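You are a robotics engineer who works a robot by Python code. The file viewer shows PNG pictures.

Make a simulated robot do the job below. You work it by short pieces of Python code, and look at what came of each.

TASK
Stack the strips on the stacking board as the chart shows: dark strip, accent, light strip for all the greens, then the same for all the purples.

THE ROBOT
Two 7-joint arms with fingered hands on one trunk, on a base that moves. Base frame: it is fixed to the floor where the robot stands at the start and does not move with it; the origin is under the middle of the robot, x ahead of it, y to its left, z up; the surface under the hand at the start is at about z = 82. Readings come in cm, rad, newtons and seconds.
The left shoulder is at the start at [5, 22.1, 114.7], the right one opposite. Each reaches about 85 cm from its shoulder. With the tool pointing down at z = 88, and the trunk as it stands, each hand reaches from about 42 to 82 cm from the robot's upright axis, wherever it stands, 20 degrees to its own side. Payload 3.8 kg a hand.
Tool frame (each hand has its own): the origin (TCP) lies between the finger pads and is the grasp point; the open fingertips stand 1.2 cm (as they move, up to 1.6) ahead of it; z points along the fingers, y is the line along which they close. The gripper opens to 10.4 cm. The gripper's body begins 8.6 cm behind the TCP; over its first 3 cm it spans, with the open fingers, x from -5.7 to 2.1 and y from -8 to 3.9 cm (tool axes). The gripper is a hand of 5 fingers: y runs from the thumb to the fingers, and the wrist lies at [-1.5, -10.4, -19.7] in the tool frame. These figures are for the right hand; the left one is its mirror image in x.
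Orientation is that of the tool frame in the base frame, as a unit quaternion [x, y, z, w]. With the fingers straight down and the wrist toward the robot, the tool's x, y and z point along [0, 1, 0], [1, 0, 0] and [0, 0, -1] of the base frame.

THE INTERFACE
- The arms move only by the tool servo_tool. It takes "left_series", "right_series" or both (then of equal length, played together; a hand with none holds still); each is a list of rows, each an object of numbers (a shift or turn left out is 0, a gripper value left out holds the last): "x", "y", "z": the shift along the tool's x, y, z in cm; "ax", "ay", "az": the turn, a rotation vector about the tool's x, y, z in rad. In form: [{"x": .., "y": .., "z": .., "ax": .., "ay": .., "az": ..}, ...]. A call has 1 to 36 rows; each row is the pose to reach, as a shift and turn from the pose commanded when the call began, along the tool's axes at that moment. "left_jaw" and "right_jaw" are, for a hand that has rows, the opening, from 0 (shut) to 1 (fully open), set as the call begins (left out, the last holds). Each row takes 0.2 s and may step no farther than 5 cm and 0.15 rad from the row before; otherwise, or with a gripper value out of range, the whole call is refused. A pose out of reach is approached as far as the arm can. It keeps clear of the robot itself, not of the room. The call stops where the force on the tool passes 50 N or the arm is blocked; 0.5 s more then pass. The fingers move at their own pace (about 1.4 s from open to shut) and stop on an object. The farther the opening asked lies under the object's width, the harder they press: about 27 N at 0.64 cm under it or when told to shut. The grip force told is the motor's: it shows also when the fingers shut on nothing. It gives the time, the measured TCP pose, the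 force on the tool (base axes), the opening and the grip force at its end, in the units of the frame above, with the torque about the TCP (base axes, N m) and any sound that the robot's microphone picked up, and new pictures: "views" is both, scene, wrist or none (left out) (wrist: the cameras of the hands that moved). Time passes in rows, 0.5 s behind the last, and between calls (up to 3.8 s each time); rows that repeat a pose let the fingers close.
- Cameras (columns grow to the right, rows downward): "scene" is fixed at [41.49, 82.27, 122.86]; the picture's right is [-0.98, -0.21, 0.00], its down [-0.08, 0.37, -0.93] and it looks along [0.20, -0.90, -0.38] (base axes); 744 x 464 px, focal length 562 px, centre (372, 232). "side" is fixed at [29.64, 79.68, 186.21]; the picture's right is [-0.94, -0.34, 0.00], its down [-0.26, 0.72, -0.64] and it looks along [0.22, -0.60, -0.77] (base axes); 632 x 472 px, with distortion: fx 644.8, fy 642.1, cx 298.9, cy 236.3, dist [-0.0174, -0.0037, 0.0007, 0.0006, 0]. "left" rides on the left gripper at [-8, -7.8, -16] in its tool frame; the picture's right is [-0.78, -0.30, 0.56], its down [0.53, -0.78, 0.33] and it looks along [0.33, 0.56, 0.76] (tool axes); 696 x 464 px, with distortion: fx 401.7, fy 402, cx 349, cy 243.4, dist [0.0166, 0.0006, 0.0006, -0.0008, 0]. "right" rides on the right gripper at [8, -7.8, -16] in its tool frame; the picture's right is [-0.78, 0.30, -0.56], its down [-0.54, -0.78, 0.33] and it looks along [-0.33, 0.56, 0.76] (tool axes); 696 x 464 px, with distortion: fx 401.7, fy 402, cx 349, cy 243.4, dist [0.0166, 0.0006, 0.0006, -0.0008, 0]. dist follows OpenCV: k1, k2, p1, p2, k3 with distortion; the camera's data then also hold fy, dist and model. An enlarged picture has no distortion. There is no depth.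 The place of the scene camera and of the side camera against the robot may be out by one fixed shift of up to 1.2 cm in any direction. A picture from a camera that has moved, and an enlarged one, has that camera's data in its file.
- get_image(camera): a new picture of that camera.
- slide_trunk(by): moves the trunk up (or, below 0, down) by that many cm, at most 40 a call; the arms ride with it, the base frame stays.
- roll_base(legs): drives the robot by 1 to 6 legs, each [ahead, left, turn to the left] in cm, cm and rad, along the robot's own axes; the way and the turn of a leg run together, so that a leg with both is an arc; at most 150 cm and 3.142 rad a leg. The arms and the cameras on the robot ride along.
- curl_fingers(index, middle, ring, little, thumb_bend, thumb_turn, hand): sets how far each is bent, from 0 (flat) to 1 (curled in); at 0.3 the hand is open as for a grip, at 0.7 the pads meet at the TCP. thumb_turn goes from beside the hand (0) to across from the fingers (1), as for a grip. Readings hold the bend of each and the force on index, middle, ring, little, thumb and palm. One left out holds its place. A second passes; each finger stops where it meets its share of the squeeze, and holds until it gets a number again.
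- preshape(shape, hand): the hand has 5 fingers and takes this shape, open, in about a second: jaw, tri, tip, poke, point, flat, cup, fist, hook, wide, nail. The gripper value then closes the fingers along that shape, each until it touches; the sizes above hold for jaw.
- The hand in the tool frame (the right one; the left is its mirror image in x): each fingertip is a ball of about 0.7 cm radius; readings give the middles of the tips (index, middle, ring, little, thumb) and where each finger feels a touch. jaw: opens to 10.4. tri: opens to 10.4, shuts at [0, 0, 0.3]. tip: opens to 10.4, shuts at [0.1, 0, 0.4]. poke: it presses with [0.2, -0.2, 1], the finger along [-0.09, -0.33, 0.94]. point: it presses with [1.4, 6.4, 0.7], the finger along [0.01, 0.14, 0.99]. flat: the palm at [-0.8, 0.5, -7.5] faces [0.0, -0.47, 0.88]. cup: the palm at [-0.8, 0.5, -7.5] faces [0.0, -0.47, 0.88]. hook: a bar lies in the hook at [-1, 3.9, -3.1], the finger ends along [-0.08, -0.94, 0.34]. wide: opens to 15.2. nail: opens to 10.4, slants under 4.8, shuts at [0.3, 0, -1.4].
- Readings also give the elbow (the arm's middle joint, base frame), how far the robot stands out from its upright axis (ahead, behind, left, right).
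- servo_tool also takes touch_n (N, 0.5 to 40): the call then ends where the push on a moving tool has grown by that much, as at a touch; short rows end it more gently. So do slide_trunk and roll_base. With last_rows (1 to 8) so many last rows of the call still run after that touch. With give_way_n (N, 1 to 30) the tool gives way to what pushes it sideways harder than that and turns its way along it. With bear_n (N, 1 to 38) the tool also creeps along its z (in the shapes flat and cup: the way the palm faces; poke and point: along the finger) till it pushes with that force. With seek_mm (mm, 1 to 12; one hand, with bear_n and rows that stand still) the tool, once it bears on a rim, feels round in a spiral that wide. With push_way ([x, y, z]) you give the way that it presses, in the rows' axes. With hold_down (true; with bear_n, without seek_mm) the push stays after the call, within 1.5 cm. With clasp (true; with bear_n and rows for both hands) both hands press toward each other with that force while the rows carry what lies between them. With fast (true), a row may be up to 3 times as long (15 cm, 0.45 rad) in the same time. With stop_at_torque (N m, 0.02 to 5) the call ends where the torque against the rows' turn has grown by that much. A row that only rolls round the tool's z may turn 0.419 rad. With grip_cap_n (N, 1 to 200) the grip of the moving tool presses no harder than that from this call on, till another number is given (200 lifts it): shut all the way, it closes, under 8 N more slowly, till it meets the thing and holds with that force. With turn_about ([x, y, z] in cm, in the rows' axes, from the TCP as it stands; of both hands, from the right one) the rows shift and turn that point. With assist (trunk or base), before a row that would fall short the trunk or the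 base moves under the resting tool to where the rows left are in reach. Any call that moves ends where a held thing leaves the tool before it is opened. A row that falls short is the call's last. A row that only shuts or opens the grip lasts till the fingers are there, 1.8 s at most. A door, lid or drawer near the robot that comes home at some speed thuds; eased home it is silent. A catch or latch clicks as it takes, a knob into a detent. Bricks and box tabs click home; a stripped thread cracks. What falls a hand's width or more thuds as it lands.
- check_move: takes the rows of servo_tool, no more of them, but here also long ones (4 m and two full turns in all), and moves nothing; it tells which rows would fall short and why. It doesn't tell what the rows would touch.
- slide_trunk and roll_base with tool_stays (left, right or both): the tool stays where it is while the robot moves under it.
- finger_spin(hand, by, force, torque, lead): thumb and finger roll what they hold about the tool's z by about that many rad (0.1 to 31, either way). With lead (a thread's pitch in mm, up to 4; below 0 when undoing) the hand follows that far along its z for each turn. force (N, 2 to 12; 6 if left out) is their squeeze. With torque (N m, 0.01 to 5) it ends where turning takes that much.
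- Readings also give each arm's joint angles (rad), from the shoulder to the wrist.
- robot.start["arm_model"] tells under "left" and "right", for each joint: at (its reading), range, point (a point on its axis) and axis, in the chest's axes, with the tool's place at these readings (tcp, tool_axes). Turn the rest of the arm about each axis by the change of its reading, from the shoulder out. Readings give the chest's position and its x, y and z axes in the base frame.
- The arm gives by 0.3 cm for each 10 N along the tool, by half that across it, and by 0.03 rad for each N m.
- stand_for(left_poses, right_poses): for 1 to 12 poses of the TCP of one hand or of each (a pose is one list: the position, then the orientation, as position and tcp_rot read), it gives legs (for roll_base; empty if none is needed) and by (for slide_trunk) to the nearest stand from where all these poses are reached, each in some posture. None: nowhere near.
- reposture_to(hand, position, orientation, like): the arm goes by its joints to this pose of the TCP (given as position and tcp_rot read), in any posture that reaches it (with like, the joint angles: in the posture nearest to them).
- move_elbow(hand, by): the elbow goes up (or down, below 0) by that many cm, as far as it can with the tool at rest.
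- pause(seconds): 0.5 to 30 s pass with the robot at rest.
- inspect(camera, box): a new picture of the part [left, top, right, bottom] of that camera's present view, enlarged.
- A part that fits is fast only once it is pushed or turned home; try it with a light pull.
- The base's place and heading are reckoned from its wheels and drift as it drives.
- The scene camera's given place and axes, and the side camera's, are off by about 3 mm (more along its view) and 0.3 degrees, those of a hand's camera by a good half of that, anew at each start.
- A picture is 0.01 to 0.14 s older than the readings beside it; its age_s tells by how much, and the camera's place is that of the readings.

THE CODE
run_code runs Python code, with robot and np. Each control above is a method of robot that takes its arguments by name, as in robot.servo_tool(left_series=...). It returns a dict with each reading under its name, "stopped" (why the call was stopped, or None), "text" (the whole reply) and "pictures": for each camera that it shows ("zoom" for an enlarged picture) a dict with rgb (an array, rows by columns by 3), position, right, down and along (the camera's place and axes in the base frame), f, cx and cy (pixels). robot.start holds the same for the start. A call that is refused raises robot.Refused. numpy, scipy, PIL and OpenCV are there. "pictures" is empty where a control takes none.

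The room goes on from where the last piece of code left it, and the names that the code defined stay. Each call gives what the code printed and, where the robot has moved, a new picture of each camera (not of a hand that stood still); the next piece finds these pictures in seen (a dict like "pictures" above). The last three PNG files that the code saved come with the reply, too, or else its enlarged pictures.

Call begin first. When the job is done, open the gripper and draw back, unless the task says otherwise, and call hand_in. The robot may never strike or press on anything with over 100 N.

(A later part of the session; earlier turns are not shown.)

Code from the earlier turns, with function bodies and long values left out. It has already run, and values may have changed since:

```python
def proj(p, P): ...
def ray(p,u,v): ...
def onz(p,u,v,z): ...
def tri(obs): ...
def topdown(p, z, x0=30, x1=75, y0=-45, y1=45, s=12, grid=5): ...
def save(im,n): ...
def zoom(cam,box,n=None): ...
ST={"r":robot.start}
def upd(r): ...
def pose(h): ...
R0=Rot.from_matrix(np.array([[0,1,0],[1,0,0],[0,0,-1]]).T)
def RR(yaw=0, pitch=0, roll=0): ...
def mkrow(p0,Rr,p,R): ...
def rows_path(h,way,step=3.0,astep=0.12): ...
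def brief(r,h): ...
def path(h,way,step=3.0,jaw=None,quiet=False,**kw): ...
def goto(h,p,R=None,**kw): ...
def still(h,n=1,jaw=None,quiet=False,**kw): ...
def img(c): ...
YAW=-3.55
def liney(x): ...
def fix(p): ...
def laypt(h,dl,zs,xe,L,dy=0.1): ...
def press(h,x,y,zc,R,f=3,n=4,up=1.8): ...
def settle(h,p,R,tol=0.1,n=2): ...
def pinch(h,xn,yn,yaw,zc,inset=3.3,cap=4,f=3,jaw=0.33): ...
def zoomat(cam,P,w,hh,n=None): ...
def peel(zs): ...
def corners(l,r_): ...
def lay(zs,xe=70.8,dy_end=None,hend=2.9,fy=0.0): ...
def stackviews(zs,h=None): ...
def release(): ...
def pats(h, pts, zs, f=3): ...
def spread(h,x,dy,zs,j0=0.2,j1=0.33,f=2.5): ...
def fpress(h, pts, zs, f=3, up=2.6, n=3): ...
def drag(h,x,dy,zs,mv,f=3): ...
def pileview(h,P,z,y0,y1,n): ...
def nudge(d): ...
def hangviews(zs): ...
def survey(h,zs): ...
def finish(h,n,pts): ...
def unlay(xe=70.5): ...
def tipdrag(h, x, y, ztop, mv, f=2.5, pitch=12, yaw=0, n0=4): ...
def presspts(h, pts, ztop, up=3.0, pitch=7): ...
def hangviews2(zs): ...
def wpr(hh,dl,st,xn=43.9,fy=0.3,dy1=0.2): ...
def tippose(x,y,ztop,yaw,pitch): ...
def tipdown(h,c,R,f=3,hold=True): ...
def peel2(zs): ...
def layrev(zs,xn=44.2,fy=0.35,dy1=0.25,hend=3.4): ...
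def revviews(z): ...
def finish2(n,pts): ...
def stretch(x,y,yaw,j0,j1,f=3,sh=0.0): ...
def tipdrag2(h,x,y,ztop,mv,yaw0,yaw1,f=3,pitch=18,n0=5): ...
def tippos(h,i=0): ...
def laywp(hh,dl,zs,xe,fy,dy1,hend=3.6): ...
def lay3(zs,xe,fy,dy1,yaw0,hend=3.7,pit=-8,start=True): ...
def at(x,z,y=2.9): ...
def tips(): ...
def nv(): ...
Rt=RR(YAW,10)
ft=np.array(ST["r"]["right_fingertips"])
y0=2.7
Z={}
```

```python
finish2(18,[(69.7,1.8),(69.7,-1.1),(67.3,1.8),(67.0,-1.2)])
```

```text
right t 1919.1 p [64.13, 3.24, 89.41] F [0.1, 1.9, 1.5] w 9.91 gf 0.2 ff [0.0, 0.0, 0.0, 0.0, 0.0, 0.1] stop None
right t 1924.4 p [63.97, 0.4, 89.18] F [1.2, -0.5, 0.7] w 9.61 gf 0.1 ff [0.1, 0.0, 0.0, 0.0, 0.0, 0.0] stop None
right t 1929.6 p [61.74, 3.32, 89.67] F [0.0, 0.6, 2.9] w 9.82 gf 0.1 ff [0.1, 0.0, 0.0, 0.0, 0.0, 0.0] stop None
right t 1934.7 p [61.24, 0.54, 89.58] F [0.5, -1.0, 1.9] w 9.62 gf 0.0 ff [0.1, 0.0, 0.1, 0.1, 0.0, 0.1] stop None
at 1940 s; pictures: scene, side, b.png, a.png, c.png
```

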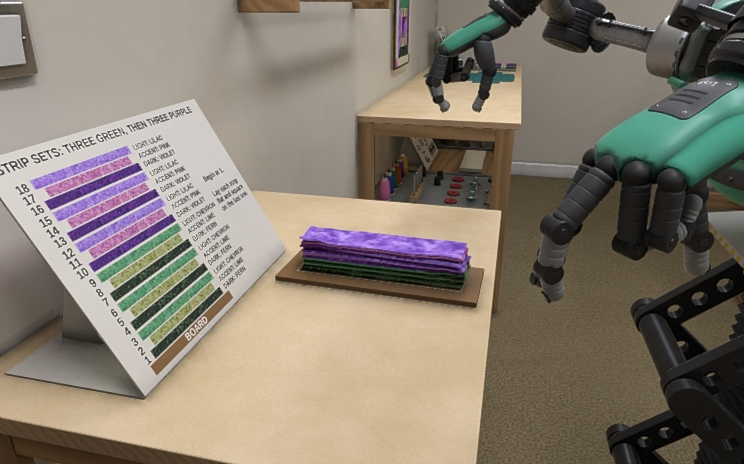

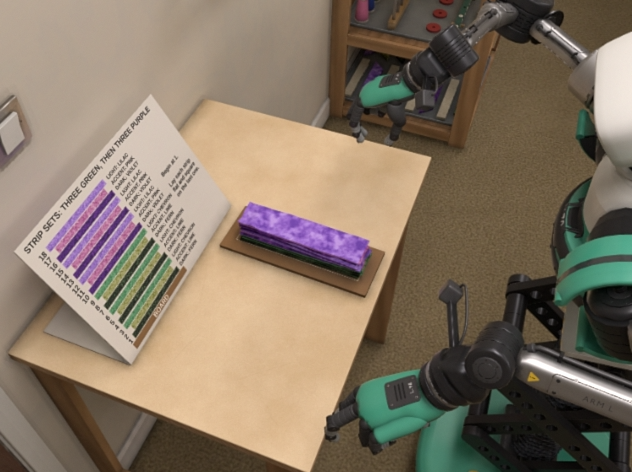

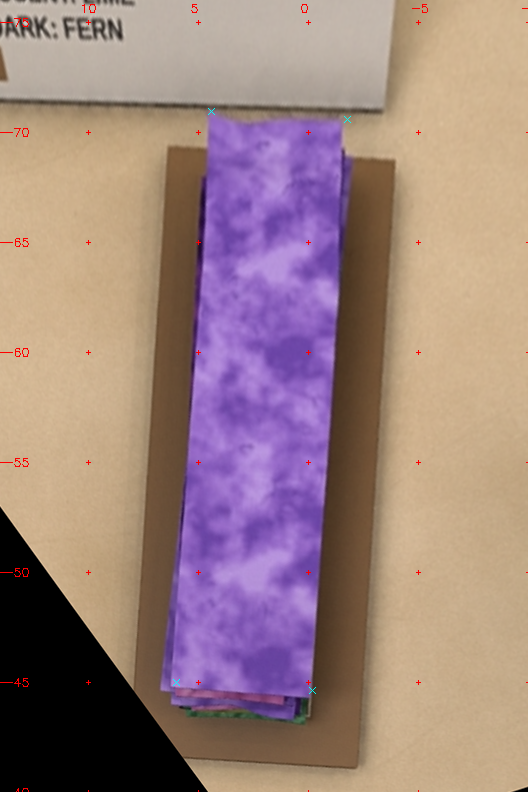

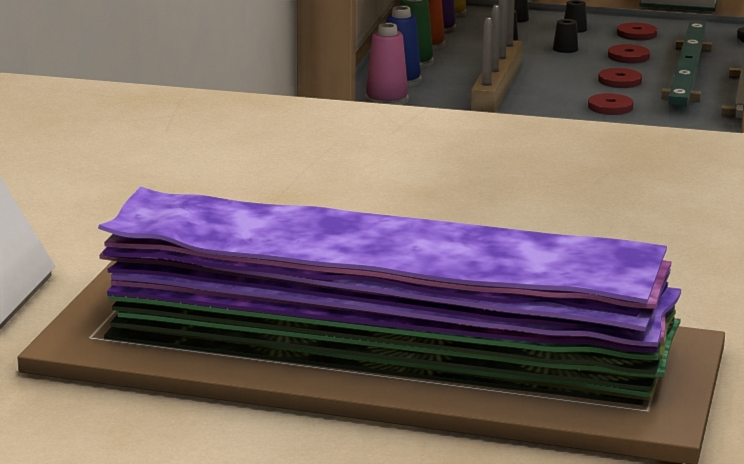

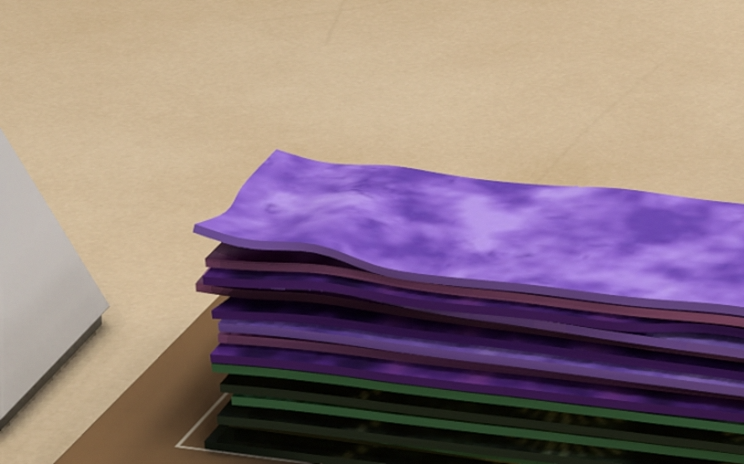

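```python
goto("right",(50,-22,100),R0,jaw=1.0,quiet=True)
goto("right",(52,-24,97),RR(55,-12),quiet=True); still("right",3,quiet=True)
zc=img("right")
from PIL import Image as _I
_I.fromarray(zc["rgb"]).save("a.png")
zoomat("scene",(47,4,85.8),80,52,"b.png"); zoomat("side",(46,3,85.8),70,52,"c.png")
```

```text
at 1947 s; pictures: scene, right, side, a.png, b.png, c.png
```

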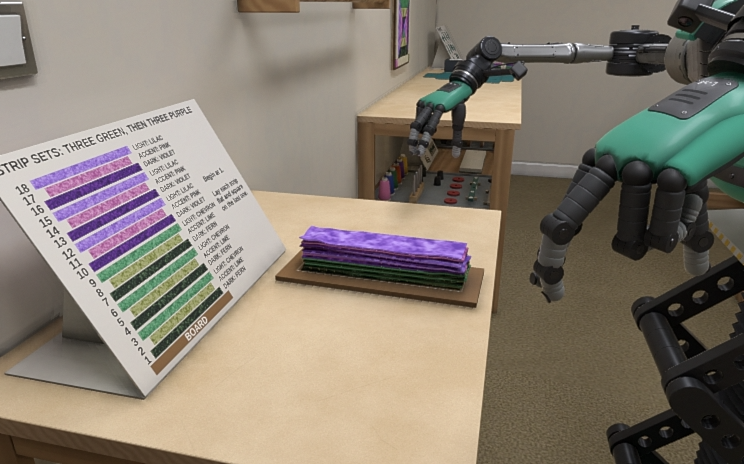

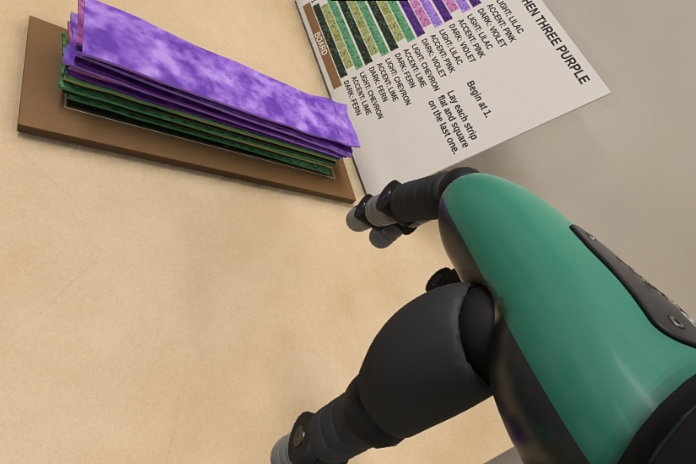

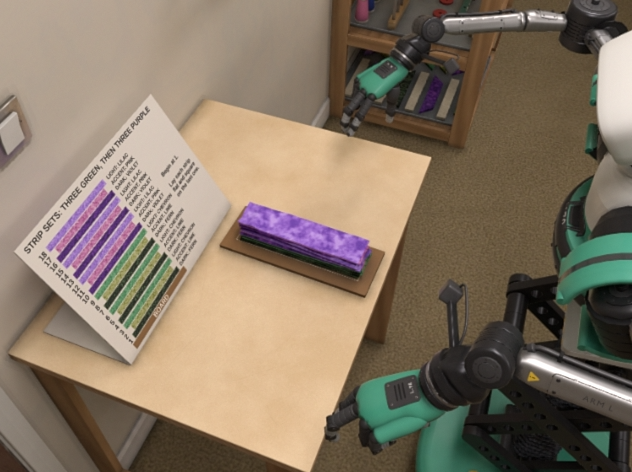

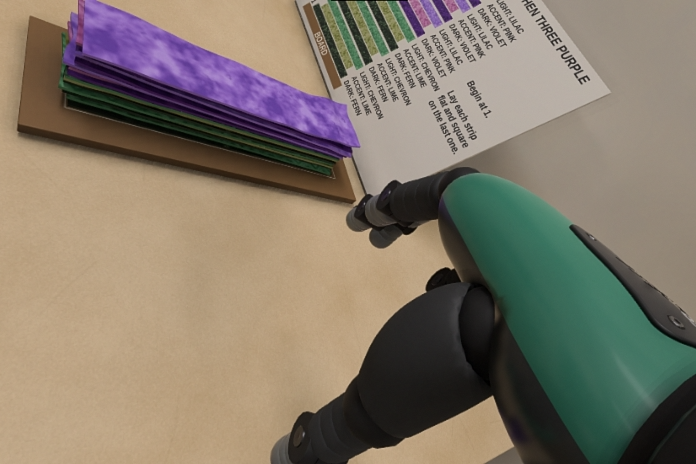

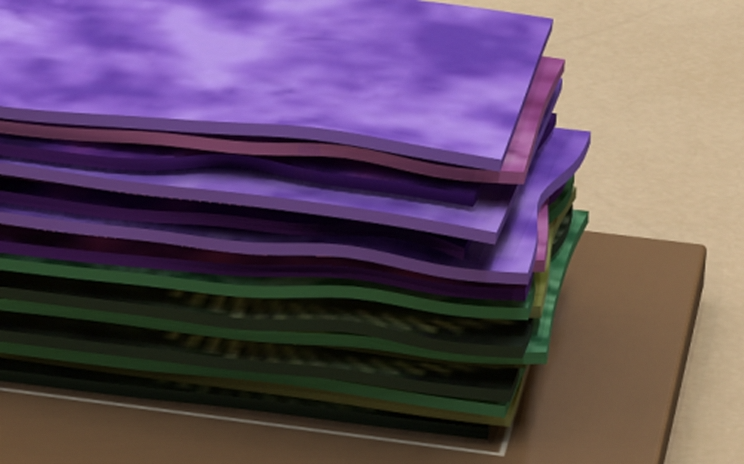

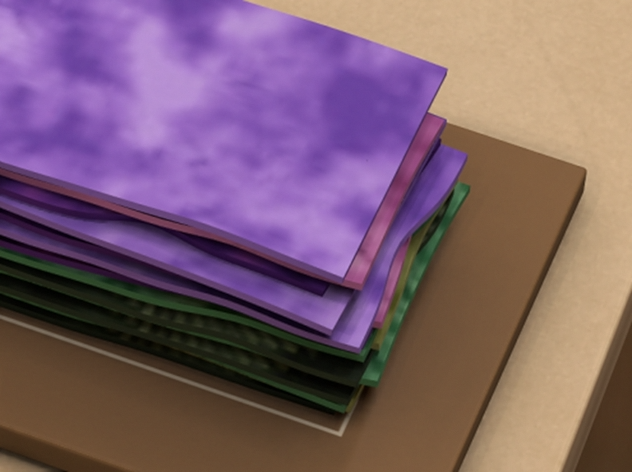

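```python
p,R=pose("right"); Rv=RR(20,-35); P=np.array([42,-11,96.0])
print(robot.check_move(right_series=[mkrow(p,R,P,Rv)])["text"][:300])
goto("right",(47,-18,99),RR(30,-22),jaw=0.5,quiet=True); goto("right",P,Rv); still("right",3,quiet=True)
zoomat("right",(44.3,3,85.9),190,127,"a.png")
```

```text
right hand would fall short: row 1 (row 1: joint 4 at its end (1 is at the shoulder); short by 4.2 cm and 0.175 rad; the last pose is in reach with the trunk moved by 5.0 cm; with assist the robot looks for a place from which the rows are in reach)
right fingertips at the last pose, as now bent (bas
right t 1951.6 p [45.16, -15.12, 97.66] F [0.4, -0.1, -0.4] w 5.14 gf 0.1 ff [0.1, 0.0, 0.1, 0.0, 0.1, 0.0] stop None
at 1952 s; pictures: scene, right, side, a.png
```

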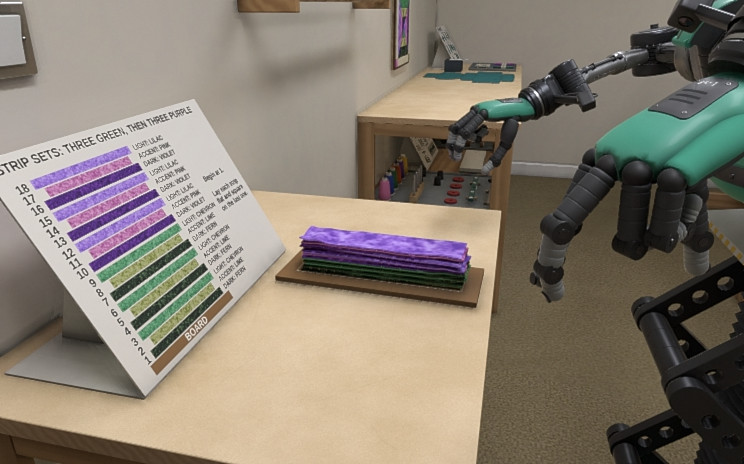

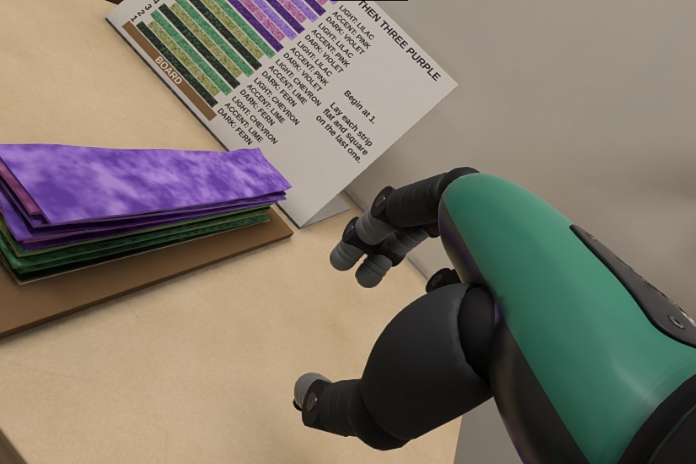

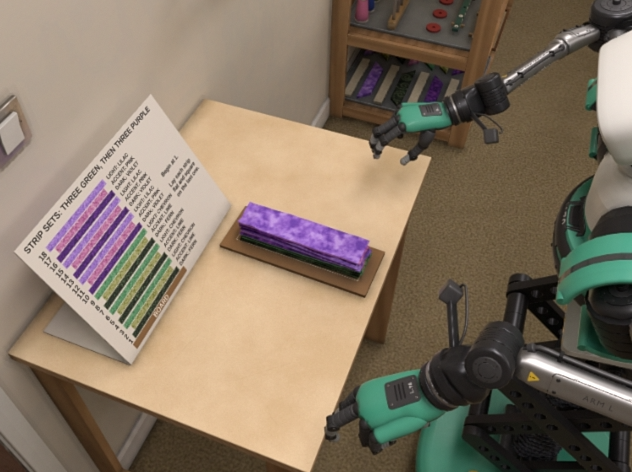

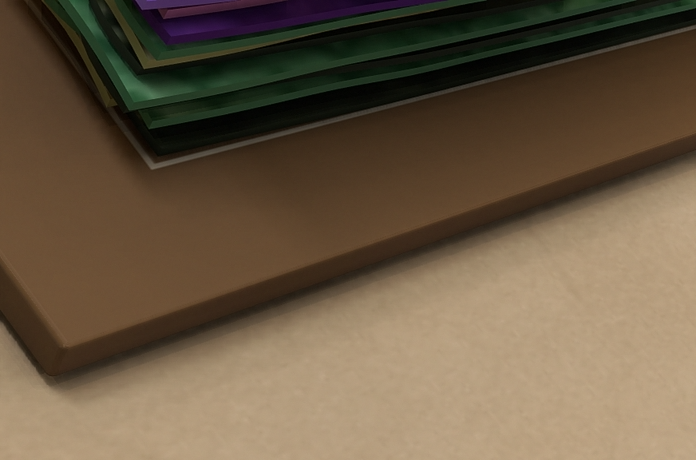

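```python
zoom("right",[0,150,195,280],"a.png"); zoom("right",[140,135,310,248],"b.png")
goto("right",(46,-22,103),RR(10,-10),quiet=True)
goto("right",(38,-30,108),RR(-10,0),jaw=1.0); still("right",6,jaw=1.0)
upd(robot.pause(seconds=3))
zoomat("scene",(57,2,86),230,140,"c.png")
```

```text
right t 1957.6 p [38.01, -29.77, 108.1] F [-0.5, 0.5, 0.1] w 9.9 gf 0.1 ff [0.1, 0.0, 0.0, 0.0, 0.0, 0.0] stop None
right t 1958.8 p [38.05, -29.76, 108.14] F [-0.4, -0.4, -0.2] w 9.9 gf 0.0 ff [0.0, 0.0, 0.0, 0.0, 0.0, 0.0] stop None
at 1962 s; pictures: scene, right, side, a.png, b.png, c.png
```

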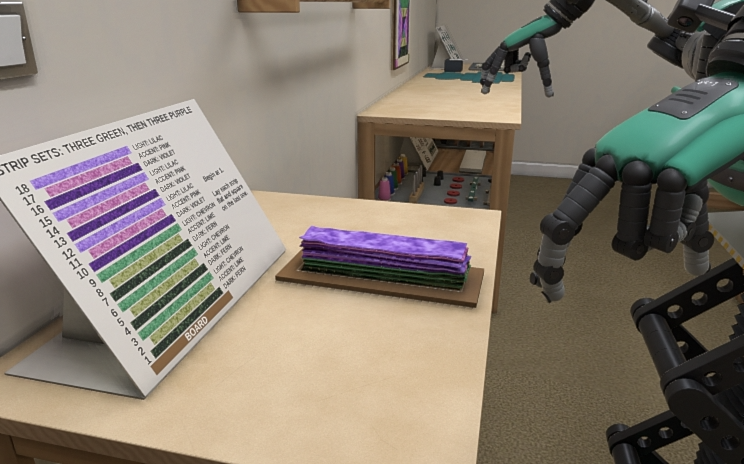

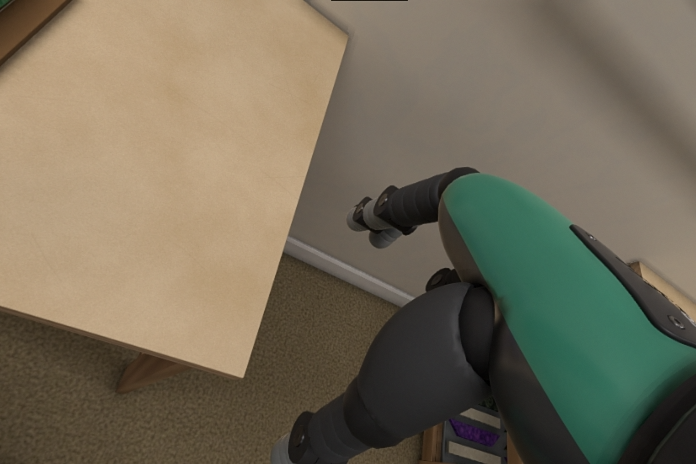

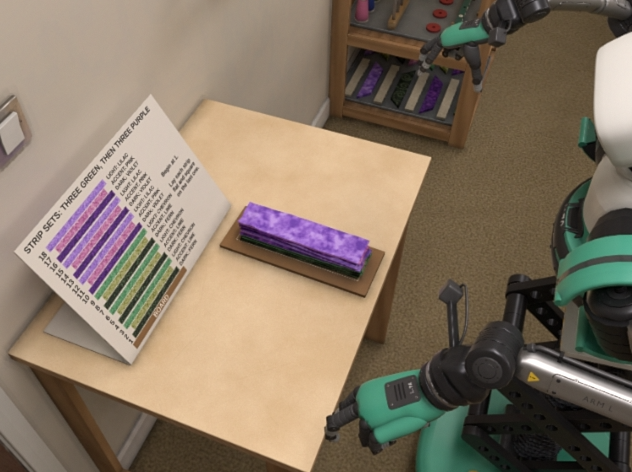

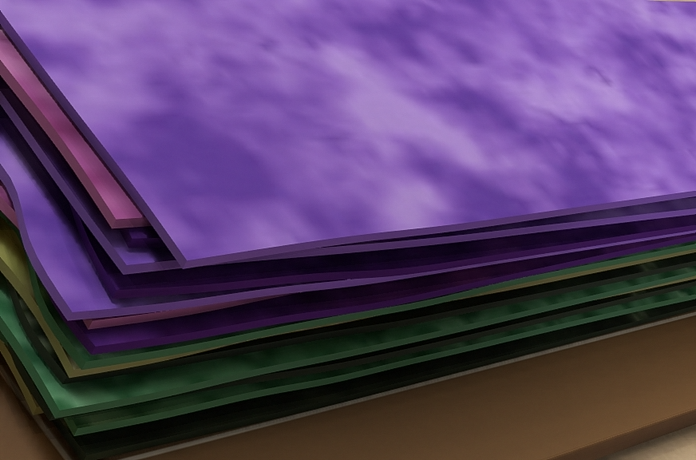

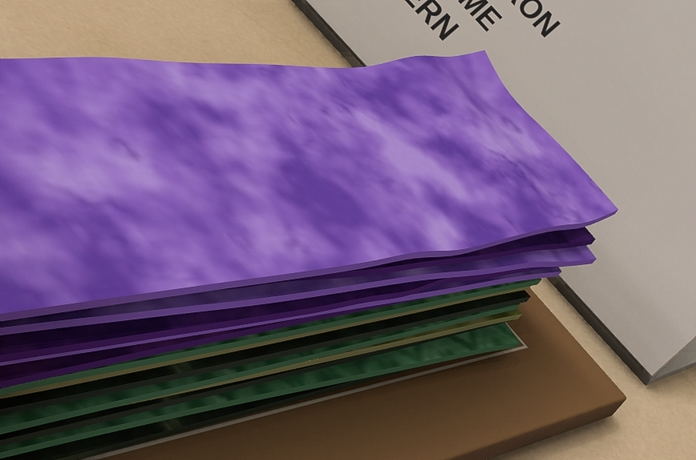

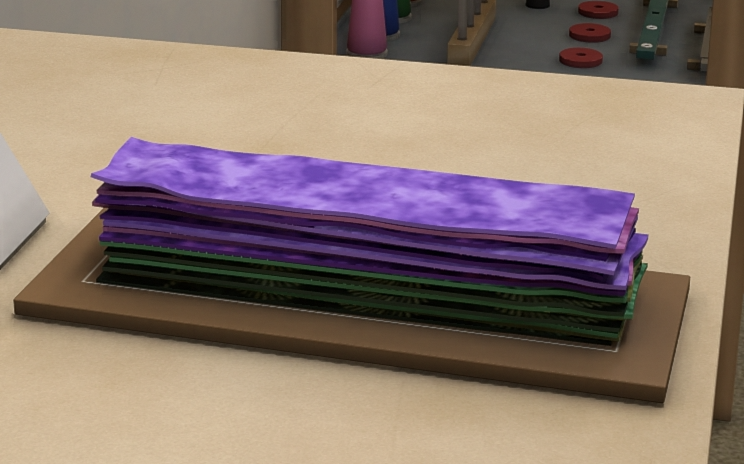

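Request:
hand_in()

```text
Handed in.
```

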